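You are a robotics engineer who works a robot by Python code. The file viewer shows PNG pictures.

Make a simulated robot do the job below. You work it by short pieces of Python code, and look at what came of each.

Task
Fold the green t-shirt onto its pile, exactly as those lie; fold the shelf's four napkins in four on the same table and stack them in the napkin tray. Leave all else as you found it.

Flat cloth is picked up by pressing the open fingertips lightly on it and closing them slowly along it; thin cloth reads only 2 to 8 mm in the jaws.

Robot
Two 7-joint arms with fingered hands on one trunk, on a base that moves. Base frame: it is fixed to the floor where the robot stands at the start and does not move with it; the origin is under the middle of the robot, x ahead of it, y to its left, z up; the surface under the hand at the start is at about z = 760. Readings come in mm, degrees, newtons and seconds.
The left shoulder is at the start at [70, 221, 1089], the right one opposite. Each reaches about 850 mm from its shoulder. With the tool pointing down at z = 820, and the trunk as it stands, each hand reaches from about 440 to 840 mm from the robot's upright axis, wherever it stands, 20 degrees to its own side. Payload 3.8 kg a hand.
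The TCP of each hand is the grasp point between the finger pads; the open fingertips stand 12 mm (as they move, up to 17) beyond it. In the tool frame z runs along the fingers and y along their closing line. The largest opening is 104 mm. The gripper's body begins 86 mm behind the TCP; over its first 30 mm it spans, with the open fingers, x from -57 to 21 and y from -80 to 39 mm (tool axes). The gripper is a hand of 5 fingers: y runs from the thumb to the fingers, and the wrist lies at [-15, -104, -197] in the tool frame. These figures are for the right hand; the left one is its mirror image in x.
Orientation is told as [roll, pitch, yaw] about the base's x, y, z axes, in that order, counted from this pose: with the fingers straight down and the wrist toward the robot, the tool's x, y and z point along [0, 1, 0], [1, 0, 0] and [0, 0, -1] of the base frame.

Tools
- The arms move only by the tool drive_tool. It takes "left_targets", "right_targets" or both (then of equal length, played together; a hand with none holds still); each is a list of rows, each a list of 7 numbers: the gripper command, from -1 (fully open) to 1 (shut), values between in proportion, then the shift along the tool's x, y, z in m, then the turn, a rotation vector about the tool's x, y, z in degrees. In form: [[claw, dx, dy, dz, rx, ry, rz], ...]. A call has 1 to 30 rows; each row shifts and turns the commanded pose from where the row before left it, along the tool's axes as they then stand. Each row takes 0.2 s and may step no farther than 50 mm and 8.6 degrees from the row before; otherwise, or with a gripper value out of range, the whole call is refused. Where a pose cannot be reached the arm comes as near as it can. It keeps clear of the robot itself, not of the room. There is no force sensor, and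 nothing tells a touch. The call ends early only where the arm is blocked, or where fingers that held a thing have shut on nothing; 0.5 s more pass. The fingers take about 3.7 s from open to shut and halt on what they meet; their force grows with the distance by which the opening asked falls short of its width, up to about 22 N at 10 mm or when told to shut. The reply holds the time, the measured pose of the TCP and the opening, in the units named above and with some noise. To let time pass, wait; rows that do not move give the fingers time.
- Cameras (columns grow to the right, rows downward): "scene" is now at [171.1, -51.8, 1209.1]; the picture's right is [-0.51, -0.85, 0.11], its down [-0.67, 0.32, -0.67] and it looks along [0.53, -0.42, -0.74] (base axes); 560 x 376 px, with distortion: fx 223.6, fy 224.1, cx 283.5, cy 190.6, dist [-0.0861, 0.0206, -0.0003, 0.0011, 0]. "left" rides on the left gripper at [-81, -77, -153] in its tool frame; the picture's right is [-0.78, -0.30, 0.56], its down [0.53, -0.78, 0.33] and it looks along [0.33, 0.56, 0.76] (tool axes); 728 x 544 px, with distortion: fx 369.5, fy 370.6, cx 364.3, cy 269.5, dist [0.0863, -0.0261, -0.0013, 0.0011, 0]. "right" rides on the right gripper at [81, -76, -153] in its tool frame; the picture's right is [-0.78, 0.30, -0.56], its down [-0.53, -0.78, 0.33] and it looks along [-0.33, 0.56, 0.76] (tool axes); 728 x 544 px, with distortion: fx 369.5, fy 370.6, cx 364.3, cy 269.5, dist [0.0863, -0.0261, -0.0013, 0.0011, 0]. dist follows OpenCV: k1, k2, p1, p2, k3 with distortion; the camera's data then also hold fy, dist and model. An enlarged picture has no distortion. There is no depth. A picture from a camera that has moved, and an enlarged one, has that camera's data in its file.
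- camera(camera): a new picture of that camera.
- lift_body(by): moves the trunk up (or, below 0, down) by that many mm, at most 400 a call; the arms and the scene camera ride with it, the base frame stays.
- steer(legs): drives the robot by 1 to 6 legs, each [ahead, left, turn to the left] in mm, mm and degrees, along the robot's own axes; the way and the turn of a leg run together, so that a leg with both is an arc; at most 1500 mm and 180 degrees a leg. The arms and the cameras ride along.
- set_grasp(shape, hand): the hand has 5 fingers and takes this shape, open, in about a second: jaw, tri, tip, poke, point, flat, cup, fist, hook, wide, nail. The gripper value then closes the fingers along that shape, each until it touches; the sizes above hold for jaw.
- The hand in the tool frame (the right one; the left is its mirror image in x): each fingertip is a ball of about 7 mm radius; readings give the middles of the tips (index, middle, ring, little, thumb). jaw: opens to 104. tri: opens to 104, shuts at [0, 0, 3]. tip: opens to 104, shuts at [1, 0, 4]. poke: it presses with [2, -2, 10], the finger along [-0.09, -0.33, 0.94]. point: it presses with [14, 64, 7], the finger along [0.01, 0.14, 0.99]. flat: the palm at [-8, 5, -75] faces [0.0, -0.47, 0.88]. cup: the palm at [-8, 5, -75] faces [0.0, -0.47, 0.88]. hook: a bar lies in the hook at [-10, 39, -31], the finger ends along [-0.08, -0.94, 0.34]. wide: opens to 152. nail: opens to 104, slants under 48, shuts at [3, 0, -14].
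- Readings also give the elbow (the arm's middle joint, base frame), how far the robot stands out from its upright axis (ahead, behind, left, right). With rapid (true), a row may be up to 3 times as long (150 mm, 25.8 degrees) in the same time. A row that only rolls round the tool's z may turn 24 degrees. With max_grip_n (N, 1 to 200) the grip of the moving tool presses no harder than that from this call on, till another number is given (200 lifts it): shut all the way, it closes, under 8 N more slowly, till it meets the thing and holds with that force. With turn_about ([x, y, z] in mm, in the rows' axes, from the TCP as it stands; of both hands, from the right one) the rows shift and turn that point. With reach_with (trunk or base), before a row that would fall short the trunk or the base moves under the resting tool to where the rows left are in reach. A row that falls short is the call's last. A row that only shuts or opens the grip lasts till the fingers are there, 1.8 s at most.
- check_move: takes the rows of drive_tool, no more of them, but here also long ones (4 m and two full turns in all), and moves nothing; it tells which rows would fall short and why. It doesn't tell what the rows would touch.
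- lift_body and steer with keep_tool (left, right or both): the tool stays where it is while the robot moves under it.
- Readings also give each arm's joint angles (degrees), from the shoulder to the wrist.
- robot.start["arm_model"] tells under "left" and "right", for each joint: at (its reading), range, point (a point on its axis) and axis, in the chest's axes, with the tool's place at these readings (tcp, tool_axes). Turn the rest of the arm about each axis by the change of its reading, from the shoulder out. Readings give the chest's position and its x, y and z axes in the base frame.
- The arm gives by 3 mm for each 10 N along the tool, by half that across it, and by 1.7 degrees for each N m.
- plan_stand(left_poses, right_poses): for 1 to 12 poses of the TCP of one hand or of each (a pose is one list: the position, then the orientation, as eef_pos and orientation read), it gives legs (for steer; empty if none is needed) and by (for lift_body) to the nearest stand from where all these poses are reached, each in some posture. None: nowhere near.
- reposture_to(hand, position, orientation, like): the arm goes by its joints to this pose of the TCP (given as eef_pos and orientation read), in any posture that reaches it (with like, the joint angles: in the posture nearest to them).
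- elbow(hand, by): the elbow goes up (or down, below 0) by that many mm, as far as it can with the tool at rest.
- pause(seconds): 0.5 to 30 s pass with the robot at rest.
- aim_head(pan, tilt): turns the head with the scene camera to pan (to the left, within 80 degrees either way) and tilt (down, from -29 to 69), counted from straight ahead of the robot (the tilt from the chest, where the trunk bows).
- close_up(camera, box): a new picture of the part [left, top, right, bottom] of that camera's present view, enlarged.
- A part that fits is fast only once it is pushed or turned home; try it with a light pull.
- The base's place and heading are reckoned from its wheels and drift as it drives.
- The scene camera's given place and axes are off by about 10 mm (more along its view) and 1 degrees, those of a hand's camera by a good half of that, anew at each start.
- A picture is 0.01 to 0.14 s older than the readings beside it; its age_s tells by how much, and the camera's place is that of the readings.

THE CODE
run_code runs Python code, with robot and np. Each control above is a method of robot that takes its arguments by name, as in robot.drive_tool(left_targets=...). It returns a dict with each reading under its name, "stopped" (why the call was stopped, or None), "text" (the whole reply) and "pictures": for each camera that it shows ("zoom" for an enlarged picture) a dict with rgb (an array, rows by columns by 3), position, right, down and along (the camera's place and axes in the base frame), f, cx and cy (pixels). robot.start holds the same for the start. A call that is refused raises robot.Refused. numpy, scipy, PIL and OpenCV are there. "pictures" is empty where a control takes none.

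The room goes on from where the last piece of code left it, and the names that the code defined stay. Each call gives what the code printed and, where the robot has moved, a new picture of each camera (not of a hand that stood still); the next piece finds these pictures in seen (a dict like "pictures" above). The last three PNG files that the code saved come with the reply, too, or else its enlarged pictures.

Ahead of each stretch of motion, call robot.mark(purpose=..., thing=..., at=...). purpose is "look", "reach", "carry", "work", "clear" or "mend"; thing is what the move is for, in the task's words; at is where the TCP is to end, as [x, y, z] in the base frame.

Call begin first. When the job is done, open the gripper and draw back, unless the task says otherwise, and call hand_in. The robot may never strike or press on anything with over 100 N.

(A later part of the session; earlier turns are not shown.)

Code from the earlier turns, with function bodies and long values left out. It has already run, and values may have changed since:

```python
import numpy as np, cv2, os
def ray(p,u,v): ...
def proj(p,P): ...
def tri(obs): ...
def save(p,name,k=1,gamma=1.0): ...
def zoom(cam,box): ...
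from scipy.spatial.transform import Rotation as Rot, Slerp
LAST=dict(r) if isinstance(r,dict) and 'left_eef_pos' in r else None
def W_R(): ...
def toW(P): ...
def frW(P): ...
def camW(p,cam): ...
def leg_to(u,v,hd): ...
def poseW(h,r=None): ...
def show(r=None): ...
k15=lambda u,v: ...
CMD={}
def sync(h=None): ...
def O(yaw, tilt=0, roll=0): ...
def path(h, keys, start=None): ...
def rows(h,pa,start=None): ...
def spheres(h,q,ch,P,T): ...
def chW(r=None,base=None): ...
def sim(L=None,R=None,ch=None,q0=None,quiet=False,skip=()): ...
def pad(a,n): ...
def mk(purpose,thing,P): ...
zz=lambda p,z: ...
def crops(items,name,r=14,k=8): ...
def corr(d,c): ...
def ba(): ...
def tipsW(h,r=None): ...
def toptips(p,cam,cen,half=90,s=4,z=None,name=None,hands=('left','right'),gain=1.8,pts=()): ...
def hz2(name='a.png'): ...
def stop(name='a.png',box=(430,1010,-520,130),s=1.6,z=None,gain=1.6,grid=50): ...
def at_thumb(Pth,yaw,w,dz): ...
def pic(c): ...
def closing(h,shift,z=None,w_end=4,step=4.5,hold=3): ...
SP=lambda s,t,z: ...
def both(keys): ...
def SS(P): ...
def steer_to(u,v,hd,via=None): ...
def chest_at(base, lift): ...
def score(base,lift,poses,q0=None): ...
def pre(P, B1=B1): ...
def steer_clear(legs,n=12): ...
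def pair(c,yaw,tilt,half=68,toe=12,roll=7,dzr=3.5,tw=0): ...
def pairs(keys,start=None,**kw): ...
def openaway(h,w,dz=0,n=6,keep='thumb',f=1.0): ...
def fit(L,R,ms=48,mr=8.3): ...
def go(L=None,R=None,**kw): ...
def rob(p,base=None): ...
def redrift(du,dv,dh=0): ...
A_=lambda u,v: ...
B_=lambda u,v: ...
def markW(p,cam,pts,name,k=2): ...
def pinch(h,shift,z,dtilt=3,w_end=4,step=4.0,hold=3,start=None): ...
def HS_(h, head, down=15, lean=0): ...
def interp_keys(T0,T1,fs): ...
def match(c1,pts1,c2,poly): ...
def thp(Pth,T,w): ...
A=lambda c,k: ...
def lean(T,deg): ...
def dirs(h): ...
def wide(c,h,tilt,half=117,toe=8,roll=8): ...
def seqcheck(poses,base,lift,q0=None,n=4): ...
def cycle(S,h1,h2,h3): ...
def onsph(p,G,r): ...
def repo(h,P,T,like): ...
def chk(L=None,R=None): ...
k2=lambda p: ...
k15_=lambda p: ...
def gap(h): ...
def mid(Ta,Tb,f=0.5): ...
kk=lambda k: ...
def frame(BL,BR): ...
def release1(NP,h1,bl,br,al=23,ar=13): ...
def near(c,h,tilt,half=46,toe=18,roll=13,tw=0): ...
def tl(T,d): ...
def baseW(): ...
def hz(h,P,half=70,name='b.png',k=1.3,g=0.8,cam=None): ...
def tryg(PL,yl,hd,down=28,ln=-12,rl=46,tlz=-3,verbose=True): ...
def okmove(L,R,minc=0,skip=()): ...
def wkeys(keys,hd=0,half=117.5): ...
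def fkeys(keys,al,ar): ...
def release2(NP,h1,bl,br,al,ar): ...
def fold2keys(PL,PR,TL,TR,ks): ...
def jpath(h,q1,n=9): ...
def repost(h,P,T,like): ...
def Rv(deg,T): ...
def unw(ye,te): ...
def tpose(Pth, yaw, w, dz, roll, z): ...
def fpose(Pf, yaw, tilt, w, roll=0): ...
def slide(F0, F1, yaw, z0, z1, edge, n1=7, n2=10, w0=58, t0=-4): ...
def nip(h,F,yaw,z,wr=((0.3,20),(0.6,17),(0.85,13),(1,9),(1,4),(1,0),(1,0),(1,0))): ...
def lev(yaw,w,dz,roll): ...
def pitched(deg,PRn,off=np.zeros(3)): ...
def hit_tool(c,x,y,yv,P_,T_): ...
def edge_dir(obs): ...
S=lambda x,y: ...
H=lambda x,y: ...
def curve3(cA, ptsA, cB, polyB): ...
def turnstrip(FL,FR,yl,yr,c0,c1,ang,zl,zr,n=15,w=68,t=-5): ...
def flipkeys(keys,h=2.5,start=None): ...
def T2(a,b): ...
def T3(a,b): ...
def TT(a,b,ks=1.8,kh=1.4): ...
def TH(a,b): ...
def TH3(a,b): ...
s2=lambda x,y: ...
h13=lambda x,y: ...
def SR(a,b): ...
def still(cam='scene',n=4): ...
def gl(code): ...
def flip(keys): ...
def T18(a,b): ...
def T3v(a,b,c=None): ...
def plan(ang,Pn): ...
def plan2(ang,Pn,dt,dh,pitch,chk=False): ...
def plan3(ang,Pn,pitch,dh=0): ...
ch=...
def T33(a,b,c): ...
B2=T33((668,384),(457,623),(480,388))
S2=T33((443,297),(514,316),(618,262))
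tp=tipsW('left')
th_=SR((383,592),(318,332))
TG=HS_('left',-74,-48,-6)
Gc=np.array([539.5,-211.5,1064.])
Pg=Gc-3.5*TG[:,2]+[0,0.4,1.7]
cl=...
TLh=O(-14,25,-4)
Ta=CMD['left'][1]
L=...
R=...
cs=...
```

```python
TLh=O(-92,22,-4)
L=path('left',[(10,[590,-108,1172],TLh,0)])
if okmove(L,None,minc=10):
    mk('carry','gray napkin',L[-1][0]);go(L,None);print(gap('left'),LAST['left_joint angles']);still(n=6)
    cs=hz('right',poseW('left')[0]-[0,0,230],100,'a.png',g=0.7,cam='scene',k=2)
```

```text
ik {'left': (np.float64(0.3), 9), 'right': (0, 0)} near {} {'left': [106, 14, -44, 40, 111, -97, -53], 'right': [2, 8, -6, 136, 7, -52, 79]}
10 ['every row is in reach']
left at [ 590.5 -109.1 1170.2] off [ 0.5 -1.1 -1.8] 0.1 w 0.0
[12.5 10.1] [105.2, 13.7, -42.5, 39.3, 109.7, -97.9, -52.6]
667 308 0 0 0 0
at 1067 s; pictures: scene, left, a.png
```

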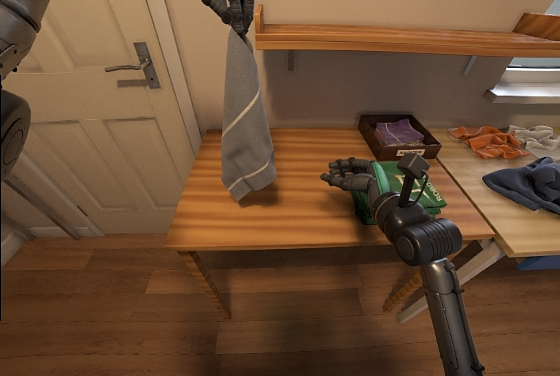

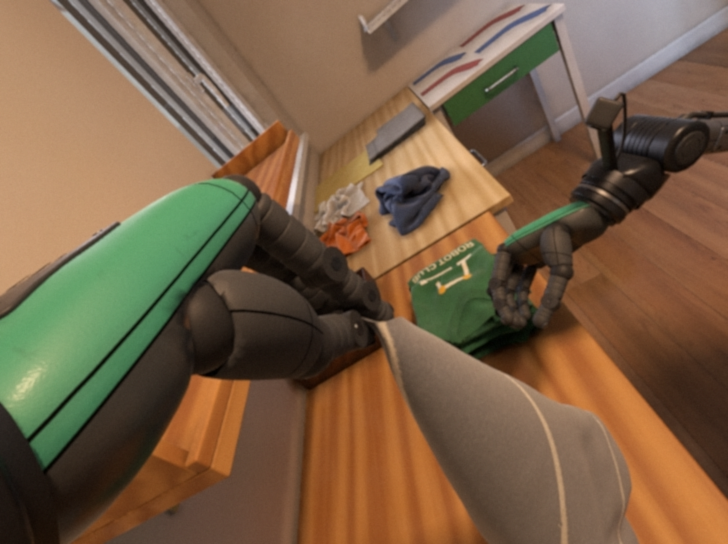

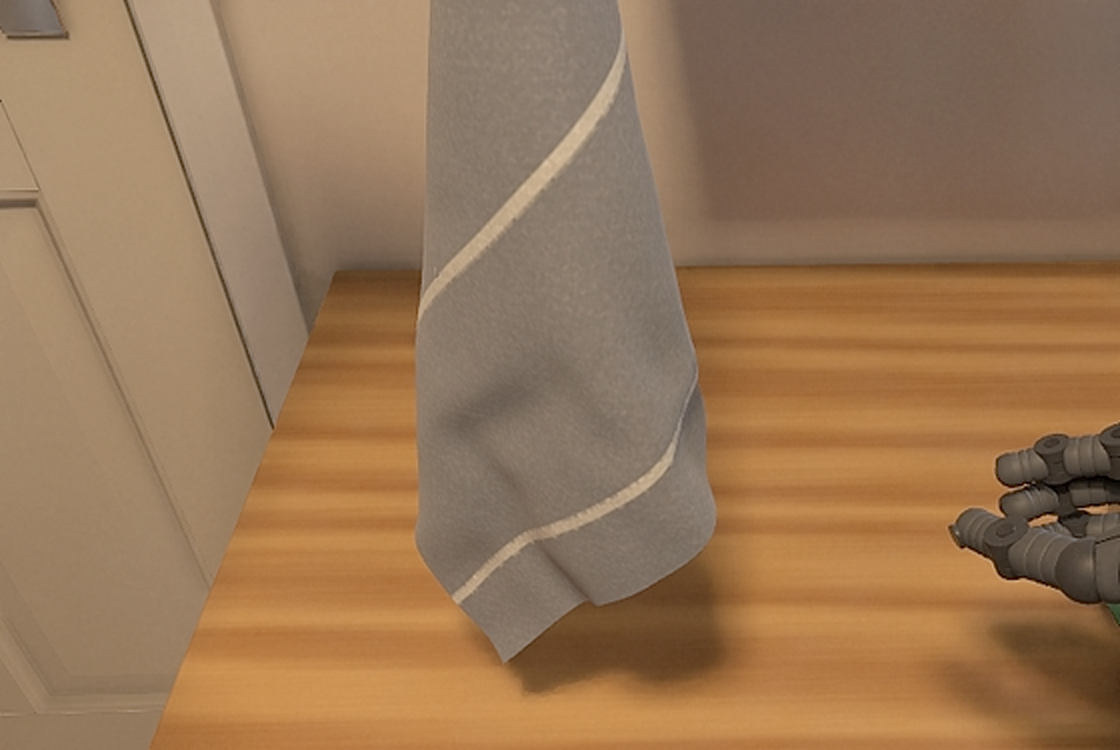

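```python
p=pic('right');save(p,'b.png',1.4,0.6)
cl=hz('left',poseW('left')[0],70,'a.png',g=0.55,k=1.2);print(LAST['left_fingertips'])
```

```text
[[-9.8, 2.4, 3.8], [10.3, 5.2, 5.8], [27.2, -1.5, 1.3], [42.5, 1.3, -12.5], [2.4, 0.1, 2.0]]
at 1067 s; pictures: b.png, a.png
```

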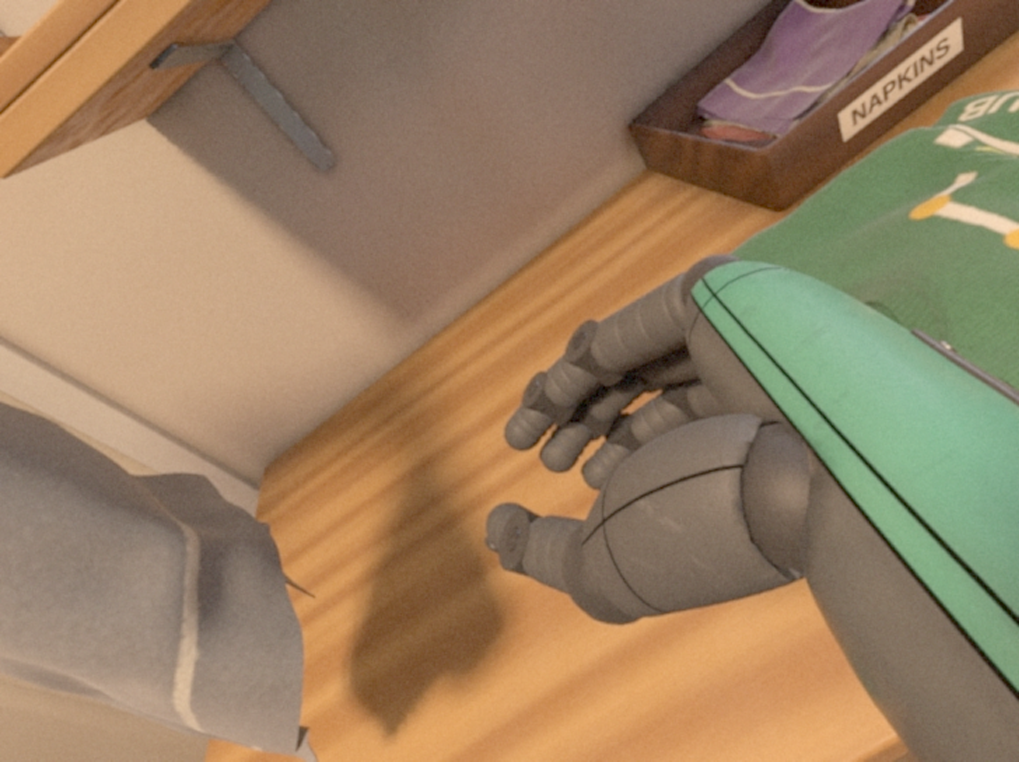

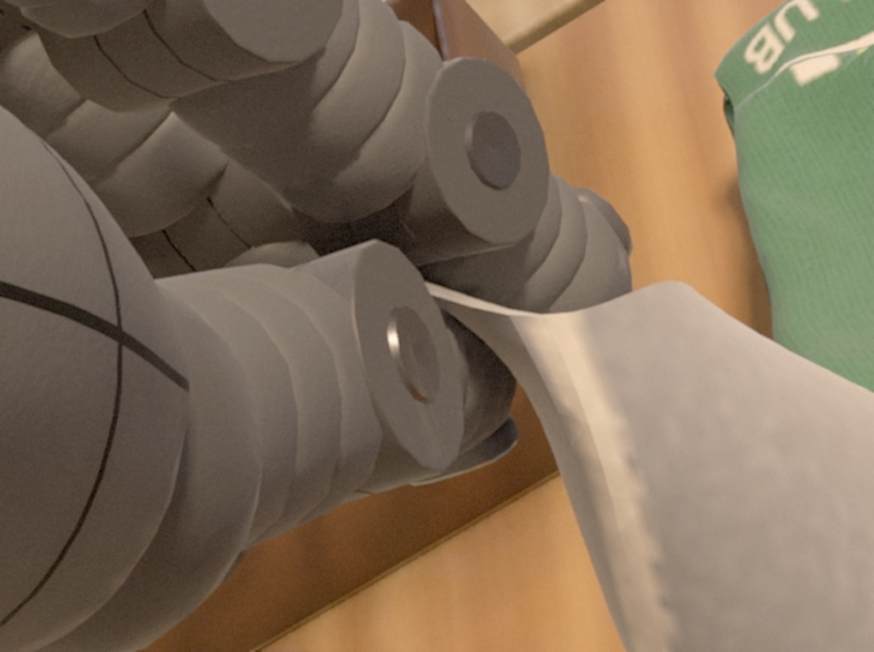

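```python
z=zoom('right',[70,300,290,465]);ch=camW(z,'right');save(z,'b.png',1.3,0.55)
cR=camW(p,'right');print(cR['position'])
for q in [(262,522),(314,597),(205,476),(302,730)]:
    o,d=ray(cR,q[0]/1.4,q[1]/1.4);print(q,[(o+d*t/np.linalg.norm(d)).round().tolist() for t in (330,370,410)])
stop('c.png',box=(430,800,-300,100),s=2)
```

```text
[ 395.86129324 -309.6753266  1055.80588417]
(262, 522) [[630.0, -122.0, 918.0], [658.0, -99.0, 902.0], [686.0, -76.0, 885.0]]
(314, 597) [[600.0, -120.0, 878.0], [625.0, -98.0, 857.0], [649.0, -75.0, 835.0]]
(205, 476) [[644.0, -118.0, 953.0], [674.0, -95.0, 941.0], [704.0, -72.0, 929.0]]
(302, 730) [[551.0, -96.0, 858.0], [569.0, -70.0, 834.0], [588.0, -44.0, 810.0]]
at 1067 s; pictures: b.png, c.png
```

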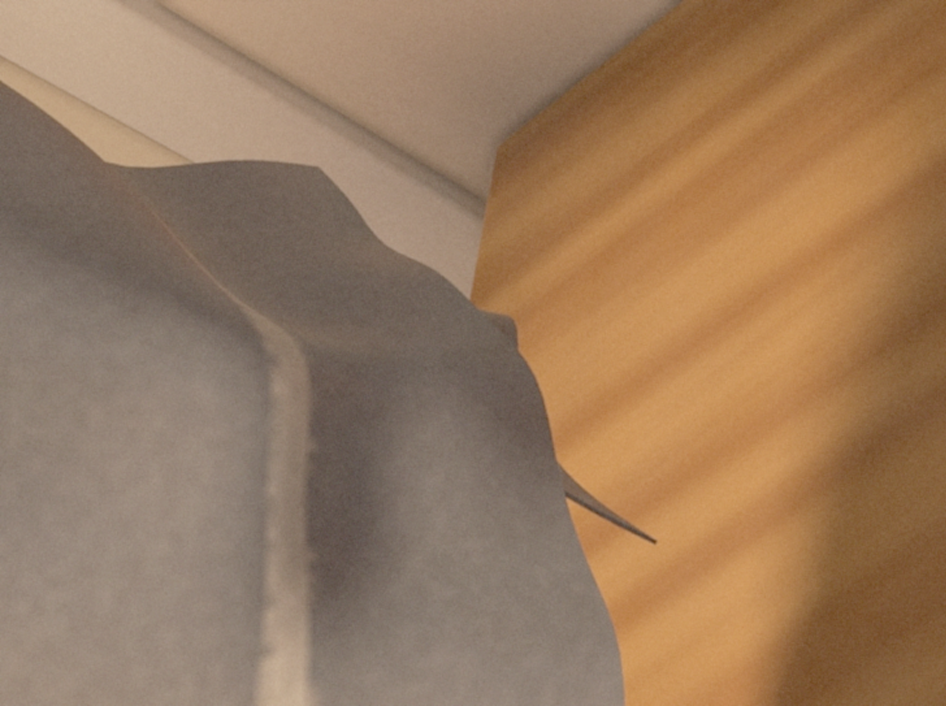

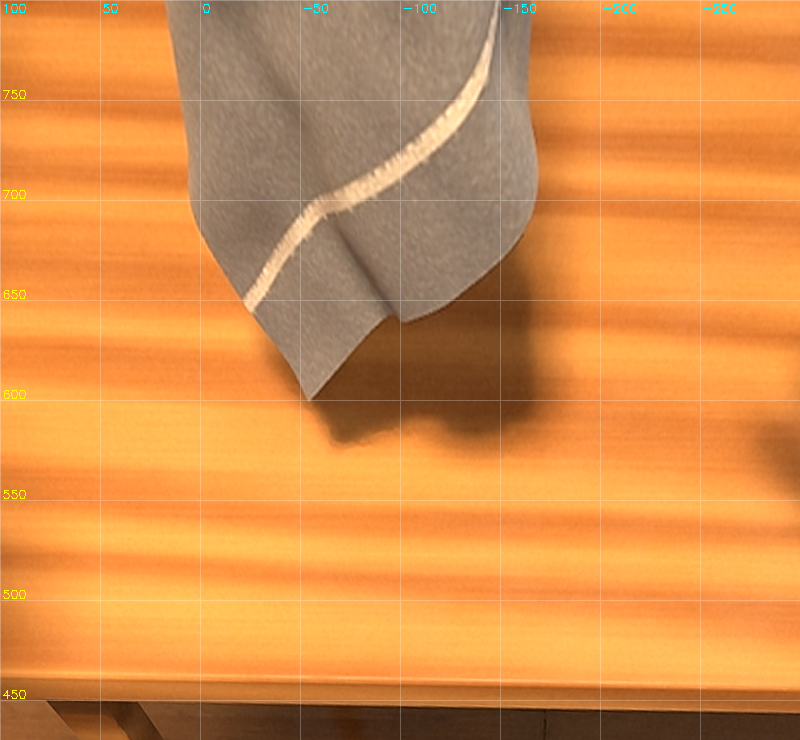

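```python
for yaw,tilt,Pn in [(-165,-10,[560,-110,1160]),(-170,-20,[560,-110,1160]),(-160,0,[530,-110,1155]),(-185,-22,[550,-110,1155])]:
    Tn=O(yaw,tilt,-4);L=path('left',[(5,(CMD['left'][0]+Pn)/2,O((yaw-92)/2,(22+tilt)/2-4,-4),0),(5,Pn,Tn,0)])
    Rz=Rot.from_euler('z',yaw+92,degrees=True).as_matrix();An=np.array(Pn)+Rz@np.array([70,8,-222]);hd=215+yaw+92-5
    TG=HS_('right',hd,22,0)
    R=path('right',[(5,[570,-290,960],HS_('right',(50+hd)/2,22,0),18),(5,An-60*TG[:,2],TG,20),(3,An,TG,18)])
    print(yaw,tilt,An.round(),hd);okmove(L,R,minc=10)
```

```text
-165 -10 [ 588. -175.  938.] 137
ik {'left': (np.float64(45.2), 16), 'right': (np.float64(22.4), 19)} near {('right', 'shelf'): (29, 19, 'wrist'), ('right', 'lip'): (27, 19, 'wrist')} {'left': [140, -2, -131, 36, 161, -112, -129], 'right': [75, 7, -23, 31, 97, -94, -12]}
23 ['left hand would fall short: row 4, 5, 6, 7, 8, 9, 10, 11, 13, 15 (row 4: the arm is stretched; short by 1.0 mm and 4.0 degrees; no clear posture reaches the last pose from here; it does with the base 100.0 mm ahead and 0.0 to the left; it does with the tool turned by [-22.0, -19.0, -5.0] degrees about the base axes; with reach_with the robot looks for a place from which the rows are in reach)', 'right hand would fall short: row 19, 20 (row 19: the arm is stretched; short by 5.0 mm and 2.0 degrees; another posture of the arm reaches the last pose; with reach_with the robot looks for a place from which the rows are in reach)']
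NOT RUN
-170 -20 [ 582. -177.  938.] 132
ik {'left': (np.float64(36.2), 11), 'right': (np.float64(1.5), 19)} near {} {'left': [142, -7, -138, 34, 161, -112, -137], 'right': [66, 12, -22, 49, 97, -88, -3]}
23 ['left hand would fall short: row 3, 4, 5, 6, 7, 8, 9, 10, 14, 16 (row 3: the arm is stretched; short by 0.0 mm and 4.0 degrees; no clear posture reaches the last pose from here; it does with the base 100.0 mm ahead and 0.0 to the left; it does with the tool turned by [-4.0, -30.0, -2.0] degrees about the base axes; with reach_with the robot looks for a place from which the rows are in reach)']
NOT RUN
-160 0 [ 564. -172.  933.] 142
ik {'left': (np.float64(124.1), 19), 'right': (np.float64(20.2), 19)} near {('right', 'shelf'): (33, 19, 'wrist'), ('right', 'lip'): (32, 19, 'wrist')} {'left': [131, -5, -121, 20, 161, -111, -120], 'right': [72, 8, -24, 37, 98, -97, -11]}
23 ['left hand would fall short: row 17, 18, 19 (row 17: joint 5, 6 at its end (1 is at the shoulder); short by 3.0 mm and 4.0 degrees; no clear posture reaches the last pose from here; it does with the base 100.0 mm ahead and 0.0 to the left; it does with the tool turned by [-21.0, -21.0, -1.0] degrees about the base axes; with reach_with the robot looks for a place from which the rows are in reach)', 'right hand would fall short: row 19, 20 (row 19: the arm is stretched; short by 4.0 mm and 2.0 degrees; another posture of the arm reaches the last pose; with reach_with the robot looks for a place from which the rows are in reach)']
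NOT RUN
-185 -22 [ 554. -180.  933.] 117
ik {'left': (np.float64(62.9), 12), 'right': (np.float64(0.0), 22)} near {} {'left': [145, -8, -141, 38, 161, -112, -152], 'right': [47, 20, -18, 82, 92, -73, 15]}
23 ['left hand would fall short: row 3, 4, 5, 6, 7, 8, 9, 10, 13, 15 (row 3: the arm is stretched; short by 1.0 mm and 5.0 degrees; the last pose is in reach with the trunk moved by 50.0 mm; with reach_with the robot looks for a place from which the rows are in reach)']
NOT RUN
at 1067 s; pictures: scene
```

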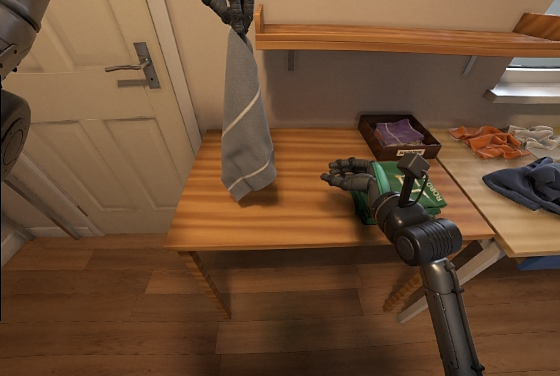

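```python
for yaw,tilt,roll,Pn in [(-180,-35,0,[560,-110,1155]),(-185,-42,10,[560,-100,1155]),(-190,-40,25,[550,-100,1155]),(-180,-30,25,[540,-100,1155])]:
    Tn=O(yaw,tilt,roll);L=path('left',[(5,[555,-105,1158],O(-115,-12,roll/2),0),(8,Pn,Tn,0)])
    Rz=Rot.from_euler('z',yaw+92,degrees=True).as_matrix();An=np.array(Pn)+Rz@np.array([70,8,-222]);hd=215+yaw+92-5
    TG=HS_('right',hd,22,0)
    R=path('right',[(5,[560,-300,960],HS_('right',(50+hd)/2,22,0),18),(5,An-60*TG[:,2],TG,20),(3,An,TG,18)])
    print(yaw,tilt,roll,An.round(),hd);okmove(L,R,minc=10)
```

```text
-180 -35 0 [ 570. -180.  933.] 122
ik {'left': (np.float64(0.2), 20), 'right': (np.float64(0.2), 18)} near {} {'left': [133, 8, -96, 53, 118, -109, -132], 'right': [54, 18, -21, 70, 96, -77, 9]}
21 ['every row is in reach']
-185 -42 10 [ 564. -170.  933.] 117
ik {'left': (np.float64(0.3), 5), 'right': (np.float64(0.3), 19)} near {} {'left': [118, 19, -70, 70, 100, -111, -135], 'right': [49, 19, -21, 79, 93, -71, 15]}
21 ['every row is in reach']
-190 -40 25 [ 548. -170.  933.] 112
ik {'left': (np.float64(0.3), 1), 'right': (np.float64(0.2), 25)} near {} {'left': [111, 23, -59, 70, 103, -112, -148], 'right': [42, 21, -19, 89, 88, -67, 21]}
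26 ['every row is in reach']
-180 -30 25 [ 550. -170.  933.] 122
ik {'left': (np.float64(0.3), 1), 'right': (np.float64(0.3), 24)} near {} {'left': [116, 21, -67, 65, 113, -112, -137], 'right': [50, 19, -21, 77, 94, -76, 12]}
26 ['every row is in reach']
at 1067 s; pictures: scene
```

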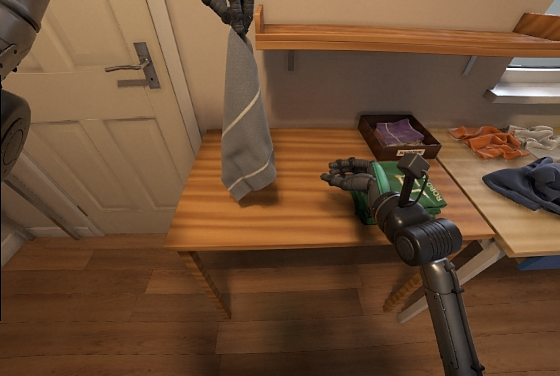

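```python
L=path('left',[(6,[560,-105,1162],O(-115,-12,2),0),(9,[560,-95,1162],O(-188,-41,8),0)])
if okmove(L,None,minc=10):
    go(L,None);print(gap('left'),LAST['left_joint angles']);still(n=7)
    cs=hz('right',poseW('left')[0]-[0,30,220],100,'a.png',g=0.7,cam='scene',k=2);save(pic('right'),'b.png',1.4,0.6)
```

```text
ik {'left': (np.float64(0.3), 8), 'right': (0, 0)} near {} {'left': [124, 20, -78, 67, 106, -109, -139], 'right': [2, 8, -6, 136, 7, -52, 79]}
24 ['every row is in reach']
left at [ 560.5  -95.7 1160. ] off [ 0.5 -0.7 -2. ] 0.2 w 0.0
[12.1 10.6] [124.8, 19.9, -79.4, 67.4, 107.0, -108.3, -138.7]
116 0 0 0 0 0 0
at 1073 s; pictures: scene, left, a.png, b.png
```

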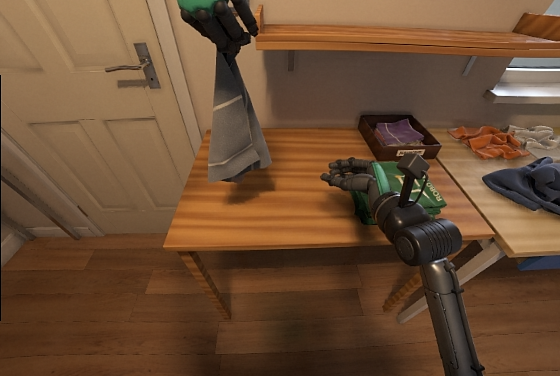

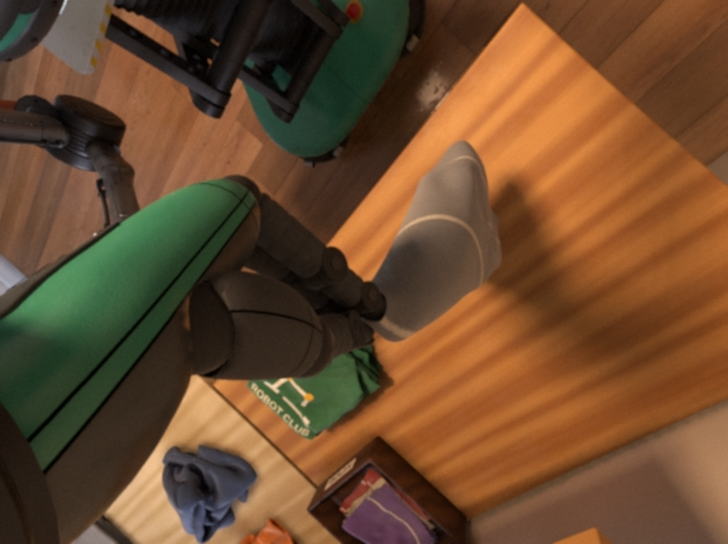

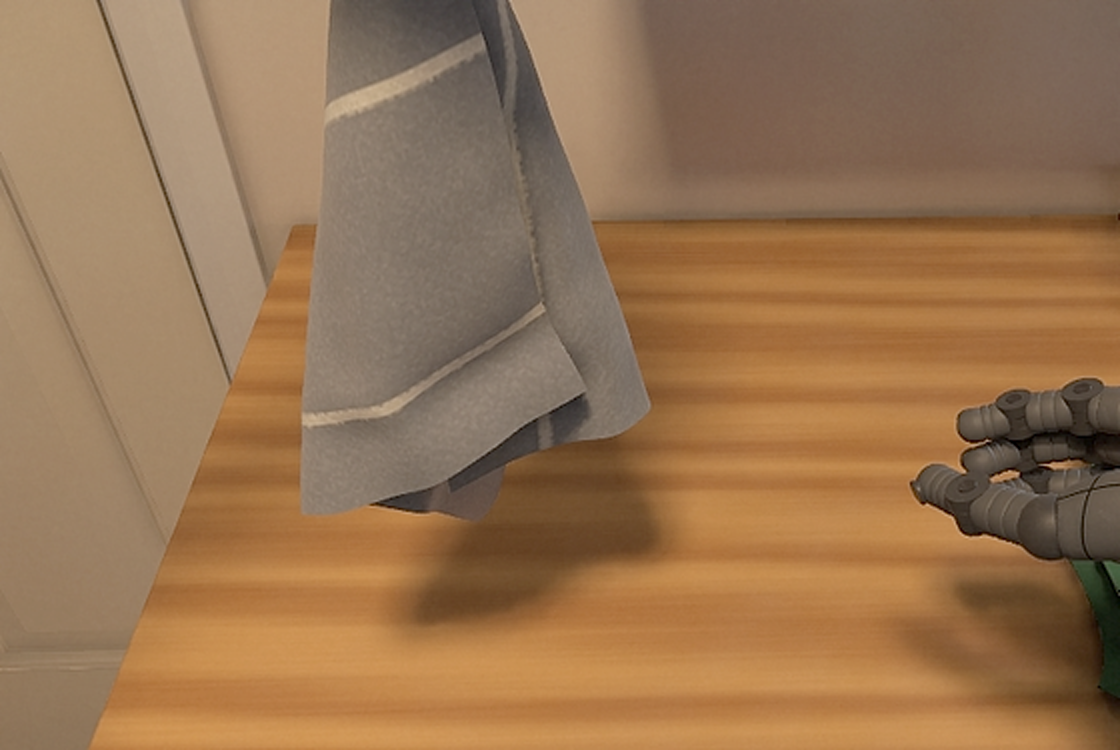

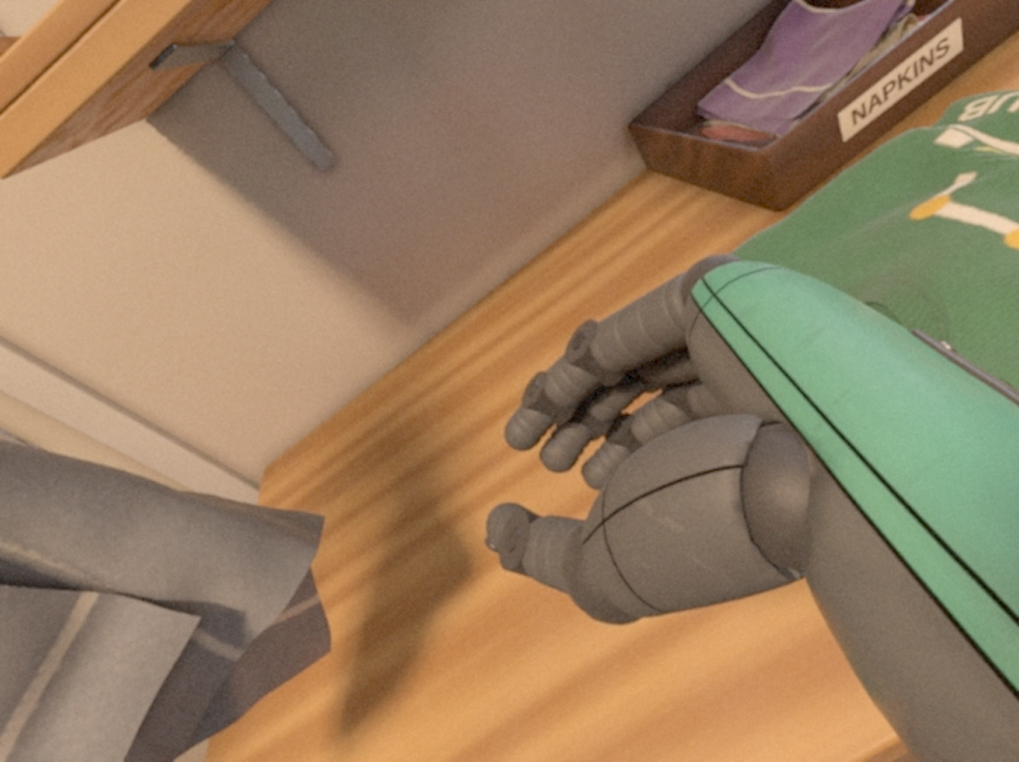

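```python
import inspect
still()
cs=hz('scene',[545,-95,990],half=90,name='a.png',k=2,g=0.8)
ch=camW(pic('right'),'right');save(ch,'b.png',1.3,0.8)
cl=camW(pic('left'),'left');save(cl,'c.png',1.3,0.8)
print(cs['position'],ch['position'],cl['position'])
print(tipsW('right').round(),tipsW('left').round())
```

```text
0 0 0 0 [ 179.93596653 -153.98176712 1233.04749754] [ 395.89503411 -309.76948399 1055.80622463] [ 545.81024008    2.32042502 1315.32078142]
[[ 536. -280.  937.]
 [ 532. -284.  922.]
 [ 526. -292.  907.]
 [ 517. -306.  897.]
 [ 508. -261.  932.]] [[ 563.  -87. 1155.]
 [ 558. -106. 1153.]
 [ 556. -122. 1163.]
 [ 542. -134. 1173.]
 [ 561.  -98. 1159.]]
at 1073 s; pictures: a.png, b.png, c.png
```

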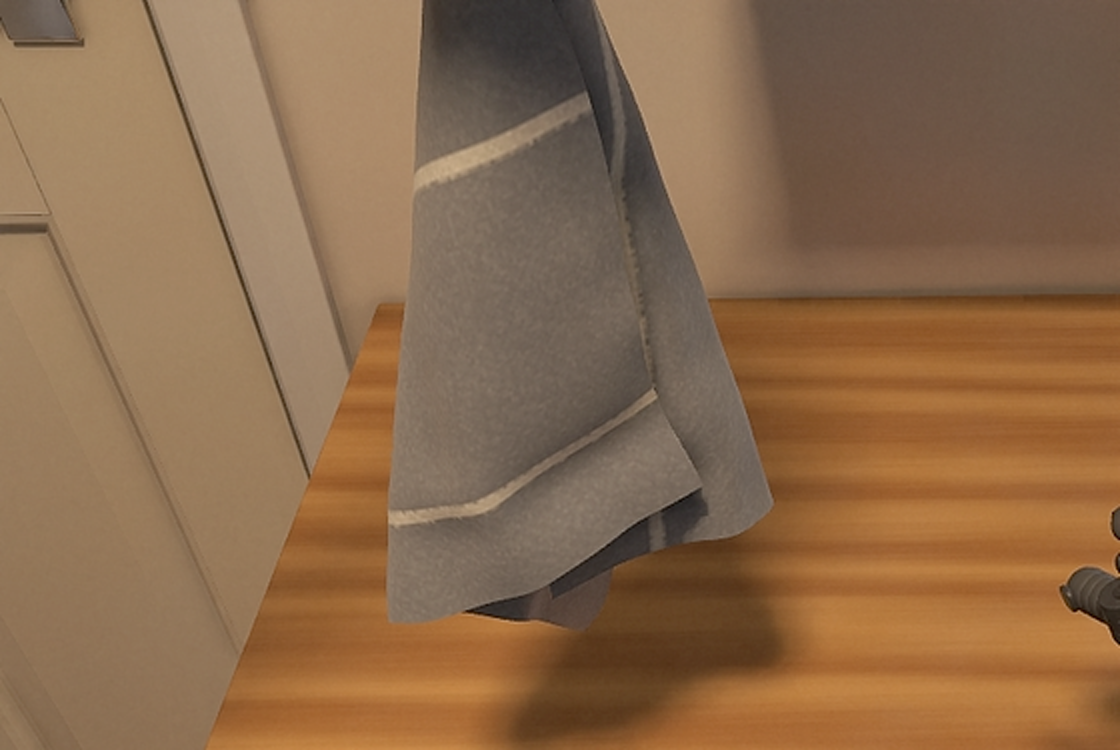

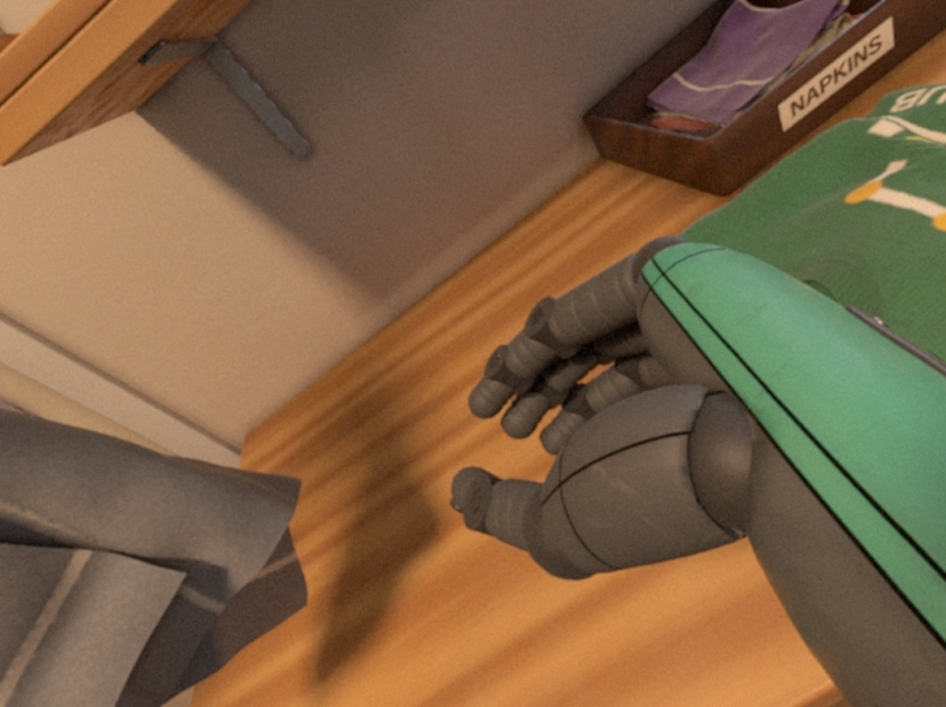

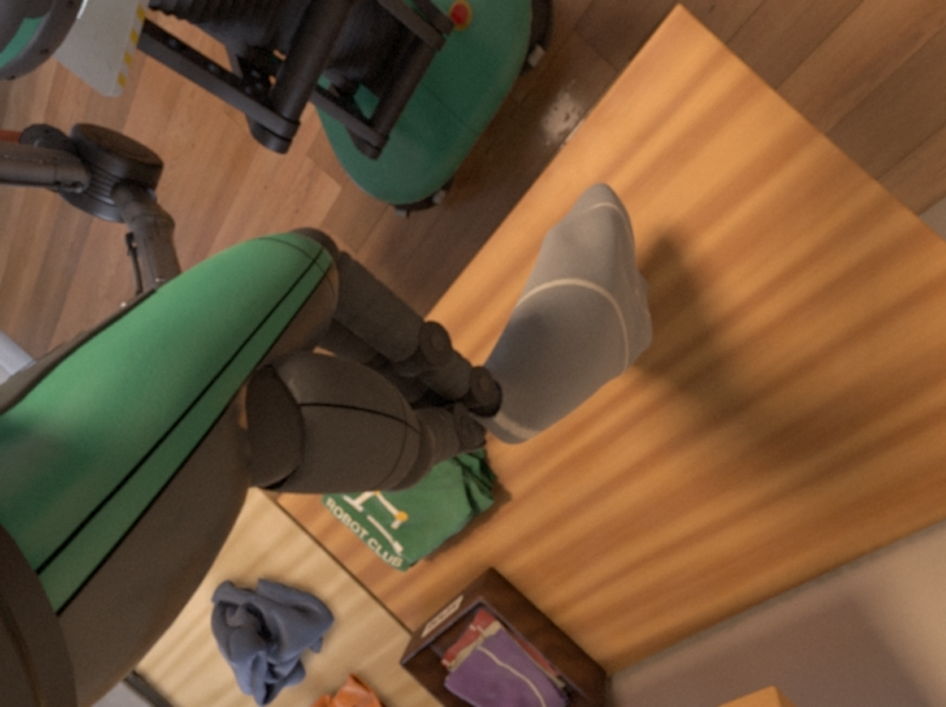

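```python
print('A',SR((702,489),(186,573)))
print('stripe end',SR((655,396),(82,552)))
poly=[(186,573),(165,610),(145,645),(130,680),(117,705)]
print('lower edge',curve3(cs,[s2(670,503),s2(640,522),s2(610,543),s2(580,565)],ch,[h13(*p) for p in poly]))
poly=[(82,552),(60,592),(35,635),(15,675),(3,703)]
print('stripe',curve3(cs,[s2(630,412),s2(600,432),s2(570,452)],ch,[h13(*p) for p in poly]))
print('inner flap right corner',SR((773,502),(300,480)))
print('inner stripe end',SR((657,550),(218,608)))
ch2=hz('right',[540,-110,930],half=130,name='b.png',k=1.3,g=0.7)
cs2=hz('scene',[540,-110,930],half=47,name='a.png',k=2,g=0.7)
```

```text
A (array([ 554.9, -130.3,  943.4]), [1.4, 1.4])
stripe end (array([ 559.5, -117. ,  979. ]), [1.1, 1.1])
lower edge [([547.0, -119.0, 942.0], 0.0), ([539.0, -109.0, 940.0], 0.0), ([534.0, -99.0, 936.0], 0.0), ([528.0, -88.0, 932.0], 0.8)]
stripe [([551.0, -109.0, 977.0], 0.1), ([544.0, -99.0, 975.0], 0.0), ([537.0, -90.0, 972.0], 0.0)]
inner flap right corner (array([ 606.3, -155.9,  903.4]), [7.3, 7.3])
inner stripe end (array([ 560.6, -111.4,  911.5]), [1.7, 1.7])
at 1073 s; pictures: b.png, a.png
```

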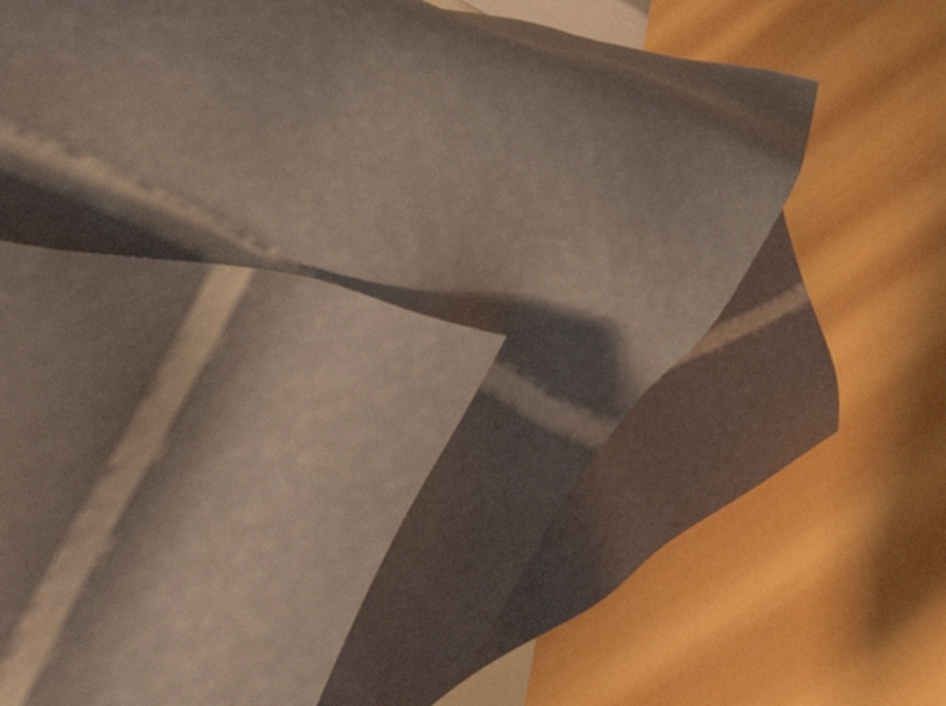

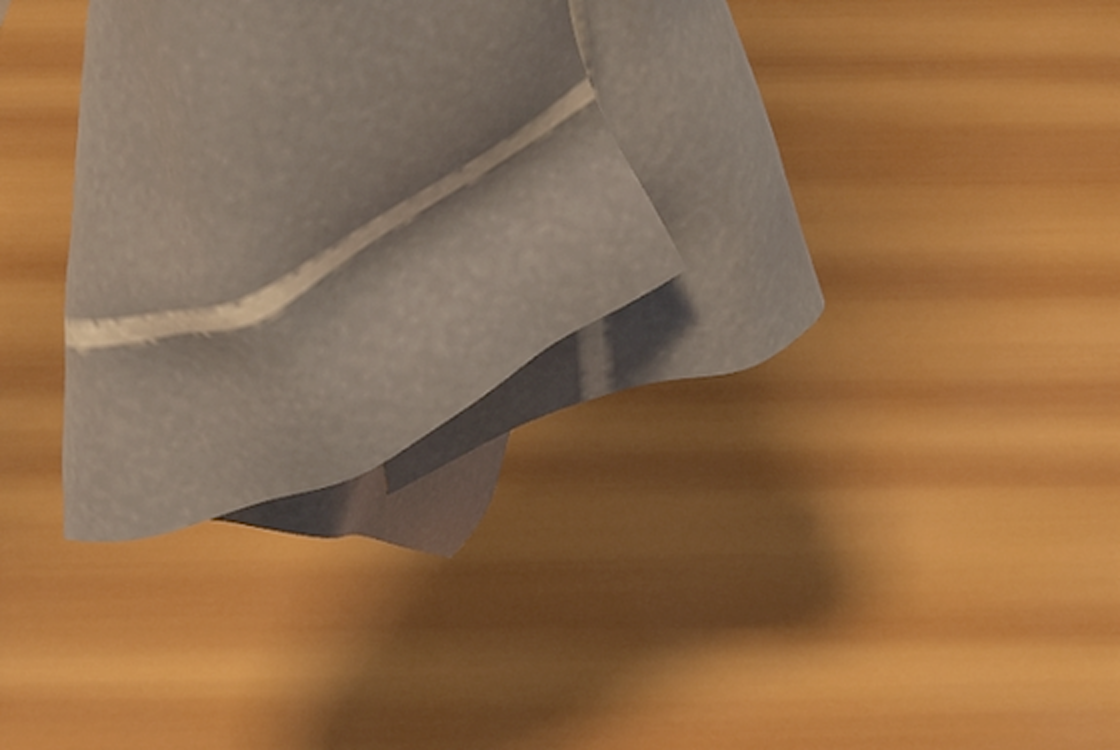

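```python
cs,ch=cs2,ch2
print('A',SR((681,272),(506,336)))
print('stripe end',SR((594,90),(235,267)))
print('inner stripe end',SR((597,400),(604,438)))
poly=[(604,438),(640,395),(690,358),(730,290),(780,212),(805,170),(818,82)]
print('inner lower',curve3(cs,[s2(*p) for p in [(660,383),(720,376),(760,367),(800,340),(823,305)]],ch,[h13(*p) for p in poly]))
poly=[(506,336),(470,410),(420,500),(375,590),(345,650),(320,705)]
print('A lower',curve3(cs,[s2(*p) for p in [(640,295),(600,317),(560,340),(520,368),(470,405),(420,440)]],ch,[h13(*p) for p in poly]))
poly=[(506,336),(420,315),(330,285),(235,267),(120,255),(0,240)]
print('A vert',curve3(cs,[s2(*p) for p in [(660,228),(635,175),(610,128),(580,45)]],ch,[h13(*p) for p in poly]))
poly=[(604,438),(540,405),(490,370)]
print('inner stripe',curve3(cs,[s2(*p) for p in [(594,360),(591,325)]],ch,[h13(*p) for p in poly]))
poly=[(275,255),(200,222),(100,180),(0,135)]
print('inner stripe up',curve3(cs,[s2(*p) for p in [(590,70),(578,30),(574,3)]],ch,[h13(*p) for p in poly]))
print(LAST['right_joint angles'])
```

```text
A (array([ 555.6, -129.8,  943.2]), [1.0, 1.0])
stripe end (array([ 560.4, -117.4,  978.6]), [0.9, 0.9])
inner stripe end (array([ 560.5, -111.7,  910.1]), [1.1, 1.1])
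inner lower [([552.0, -124.0, 920.0], 0.0), ([546.0, -136.0, 926.0], 0.0), ([556.0, -143.0, 919.0], 0.0), ([564.0, -150.0, 919.0], 0.0), ([583.0, -155.0, 912.0], 0.0)]
A lower [([549.0, -123.0, 943.0], 0.0), ([545.0, -116.0, 941.0], 0.1), ([541.0, -109.0, 939.0], 0.0), ([536.0, -102.0, 937.0], 0.0), ([529.0, -93.0, 935.0], 0.0), ([528.0, -84.0, 930.0], 1.2)]
A vert [([558.0, -126.0, 950.0], 0.1), ([560.0, -123.0, 960.0], 0.0), ([562.0, -119.0, 968.0], 0.1), ([560.0, -116.0, 987.0], 0.1)]
inner stripe [([562.0, -112.0, 917.0], 0.0), ([563.0, -112.0, 925.0], 0.1)]
inner stripe up [([566.0, -116.0, 978.0], 0.0), ([568.0, -115.0, 985.0], 0.0), ([568.0, -115.0, 990.0], 0.1)]
[2.4, 8.0, -6.5, 135.5, 7.3, -52.0, 78.6]
at 1073 s; pictures: none, as the robot has not moved
```

```python
A=np.array([555.6,-129.8,943.2]);nrm=lambda v:np.array(v,float)/np.linalg.norm(v)
el=nrm([536-555.6,-102+129.8,937.5-943.2]);eu=nrm([5.5,12,35.4]);nn=nrm(np.cross(el,eu));print(el,eu,nn,el@eu)
for ln in (-15,0,15):
    T=HS_('right',102,10,ln);print(ln,T[:,0]@eu,T[:,1]@nn,T.T.round(2))
ln=max((-12,12),key=lambda l:HS_('right',102,10,l)[:,1]@nn)
TG=HS_('right',102,10,ln)
Pg=A+17*el+16*eu-4*nn-3.5*TG[:,2]
ap=nrm([np.cos(np.radians(113)),np.sin(np.radians(113)),0.3])
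Ph=Pg-38*ap
print(Pg,Ph)
R=path('right',[(4,[548,-215,932],HS_('right',80,14,ln/2),18),(3,Ph-22*ap,TG,18),(2,Ph,TG,18)])
okmove(None,R)
```

```text
[-0.56829741  0.80605448 -0.16527016] [0.14557551 0.3176193  0.93697692] [ 0.80788472  0.50850867 -0.29789463] 0.018433942901268492
-15 0.884388331251592 0.8043026132862626 [[-0.29  0.11  0.95]
 [ 0.94  0.24  0.25]
 [-0.2   0.96 -0.17]]
0 0.971435118831263 0.895955396784612 [[-0.04  0.17  0.98]
 [ 0.98  0.21  0.  ]
 [-0.2   0.96 -0.17]]
15 0.9922802084350216 0.92655030062839 [[ 0.22  0.22  0.95]
 [ 0.95  0.16 -0.25]
 [-0.2   0.96 -0.17]]
[ 545.75324905 -116.42070542  957.18138513] [ 559.97484577 -149.9246877   946.26216548]
ik {'left': (0, 0), 'right': (np.float64(0.3), 8)} near {} {'left': [125, 20, -79, 67, 107, -108, -139], 'right': [38, 21, -20, 96, 80, -57, 46]}
9 ['every row is in reach']
at 1073 s; pictures: scene
```

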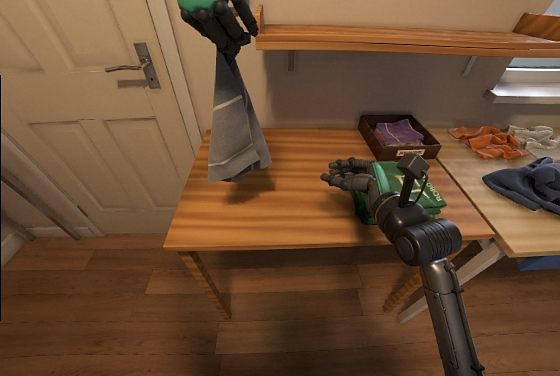

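```python
mk('reach','gray napkin',Pg)
go(None,R)
still()
cs=hz('scene',[555,-125,950],half=40,name='a.png',k=2,g=0.7)
ch=hz('right',[555,-125,950],half=130,name='b.png',k=1.3,g=0.7)
tp=tipsW('right');print(tp.round(1));print((proj(cs,tp)*2).round(),(proj(ch,tp)*1.3).round());print((proj(cs,[A])*2).round(),(proj(ch,[A])*1.3).round())
```

```text
right at [ 559.3 -149.   943.9] off [-0.6  0.9 -2.4] 0.4 w 16.8
54 0 0 0 [[ 575.3 -141.3  944.9]
 [ 572.2 -145.   929.8]
 [ 571.1 -152.   913.4]
 [ 572.7 -166.3  900.7]
 [ 542.3 -149.7  946.7]]
[[677. 332.]
 [705. 420.]
 [752. 503.]
 [839. 554.]
 [734. 452.]] [[614. 231.]
 [703. 289.]
 [814. 336.]
 [953. 358.]
 [580. 480.]]
[[602. 420.]] [[532. 370.]]
at 1076 s; pictures: scene, right, a.png, b.png
```

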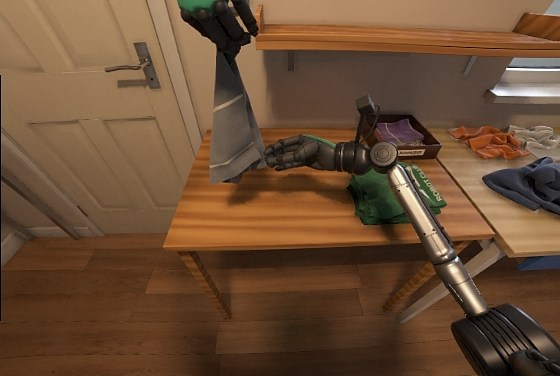

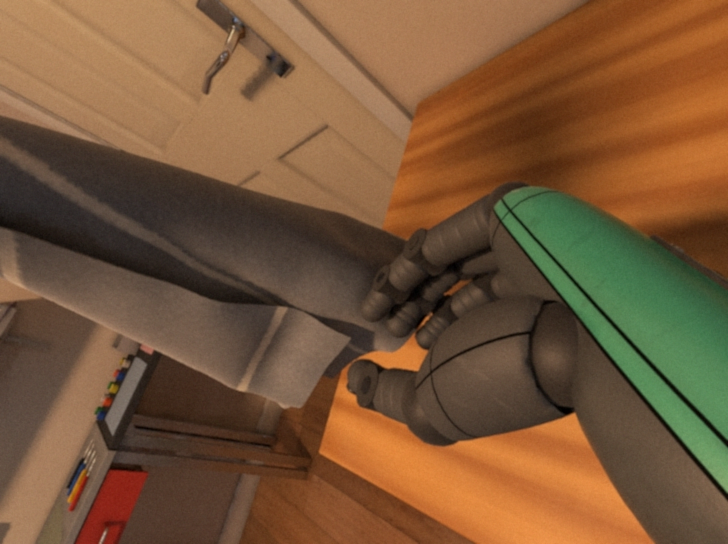

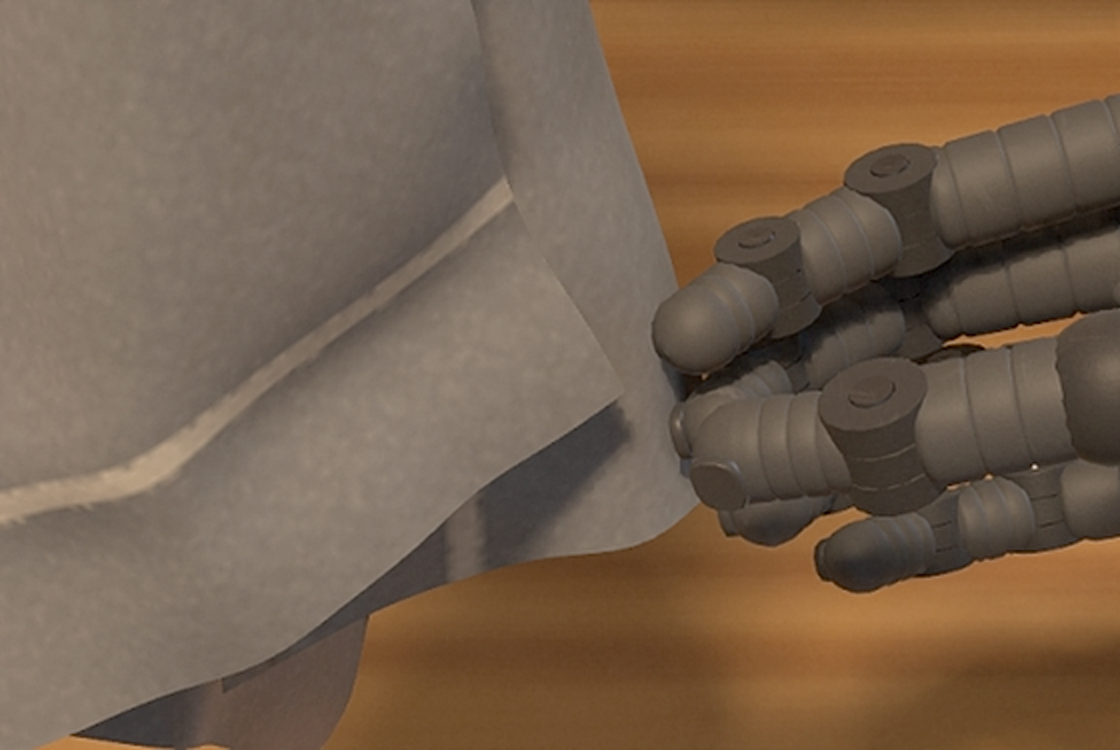

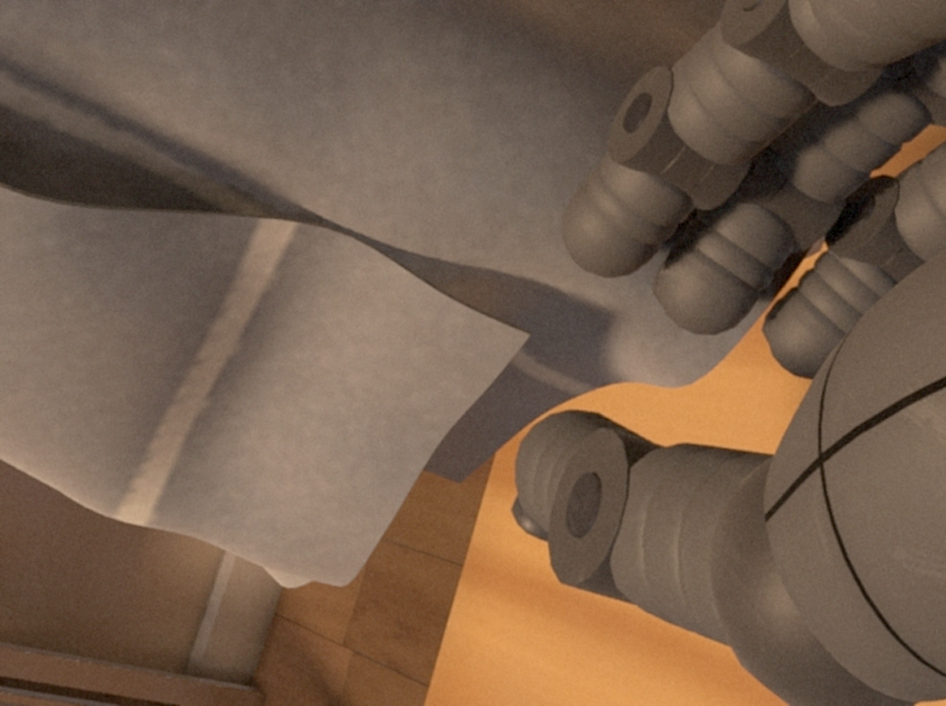

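```python
ix=SR((698,330),(611,229));print('index',ix,tp[0])
off=tp[0]-ix[0]
P,T=poseW('right')
for nm,a,b in [('A',(624,396),(529,335)),('v1',(548,262),(385,257)),('stripe',(507,190),(273,220)),('low',(490,485),(455,420)),('inner stripe',(465,575),(585,393))]:
    X,e=SR(a,b);print(nm,X,e,(X+off).round(1),'tool',((X+off-P)@T).round(1))
poly=[(529,335),(490,385),(455,425),(425,470),(385,530),(350,583)]
for X,e in curve3(cs,[s2(*p) for p in [(580,425),(535,455),(490,487),(440,530),(380,580)]],ch,[h13(*p) for p in poly]): print(X,e,((X+off-P)@T).round(1))
poly=[(529,335),(450,297),(385,257),(330,230),(273,220)]
for X,e in curve3(cs,[s2(*p) for p in [(598,350),(570,298),(540,248),(520,212)]],ch,[h13(*p) for p in poly]): print(X,e,((X+off-P)@T).round(1))
```

```text
index (array([ 574.1, -144.3,  946.9]), [0.9, 0.9]) [ 575.27028988 -141.34185012  944.87000243]
A [ 558.9 -132.7  946.3] [1.1, 1.1] [ 560.1 -129.7  944.3] tool [ 4.5  3.8 18.3]
v1 [ 563.5 -123.1  966.9] [0.2, 0.2] [ 564.7 -120.1  964.9] tool [27.1  5.4 23.1]
stripe [ 562.9 -118.   981. ] [1.0, 1.0] [ 564.1 -115.   979. ] tool [41.7  2.7 25.7]
low [ 546.8 -112.1  939.6] [1.3, 1.3] [ 548.  -109.1  937.6] tool [ 0.3 -3.1 41.8]
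inner stripe [ 558.5 -105.3  911.5] [0.9, 0.9] [ 559.7 -102.3  909.5] tool [-23.3  15.1  50.9]
[543.0, -127.0, 952.0] 0.0 [  8.4 -11.8  26. ]
[541.0, -120.0, 948.0] 0.0 [  5.7 -11.8  33.9]
[538.0, -114.0, 945.0] 0.0 [  3.5 -13.1  40.8]
[531.0, -106.0, 943.0] 0.0 [  2.1 -18.1  50.3]
[524.0, -98.0, 940.0] 0.0 [ -0.4 -22.9  59.9]
[560.0, -130.0, 953.0] 0.1 [11.7  3.9 19.6]
[562.0, -126.0, 961.0] 0.0 [20.6  4.8 21.6]
[564.0, -122.0, 969.0] 0.0 [29.5  5.7 23.7]
[565.0, -120.0, 975.0] 0.0 [35.8  5.7 24.4]
at 1076 s; pictures: none, as the robot has not moved
```

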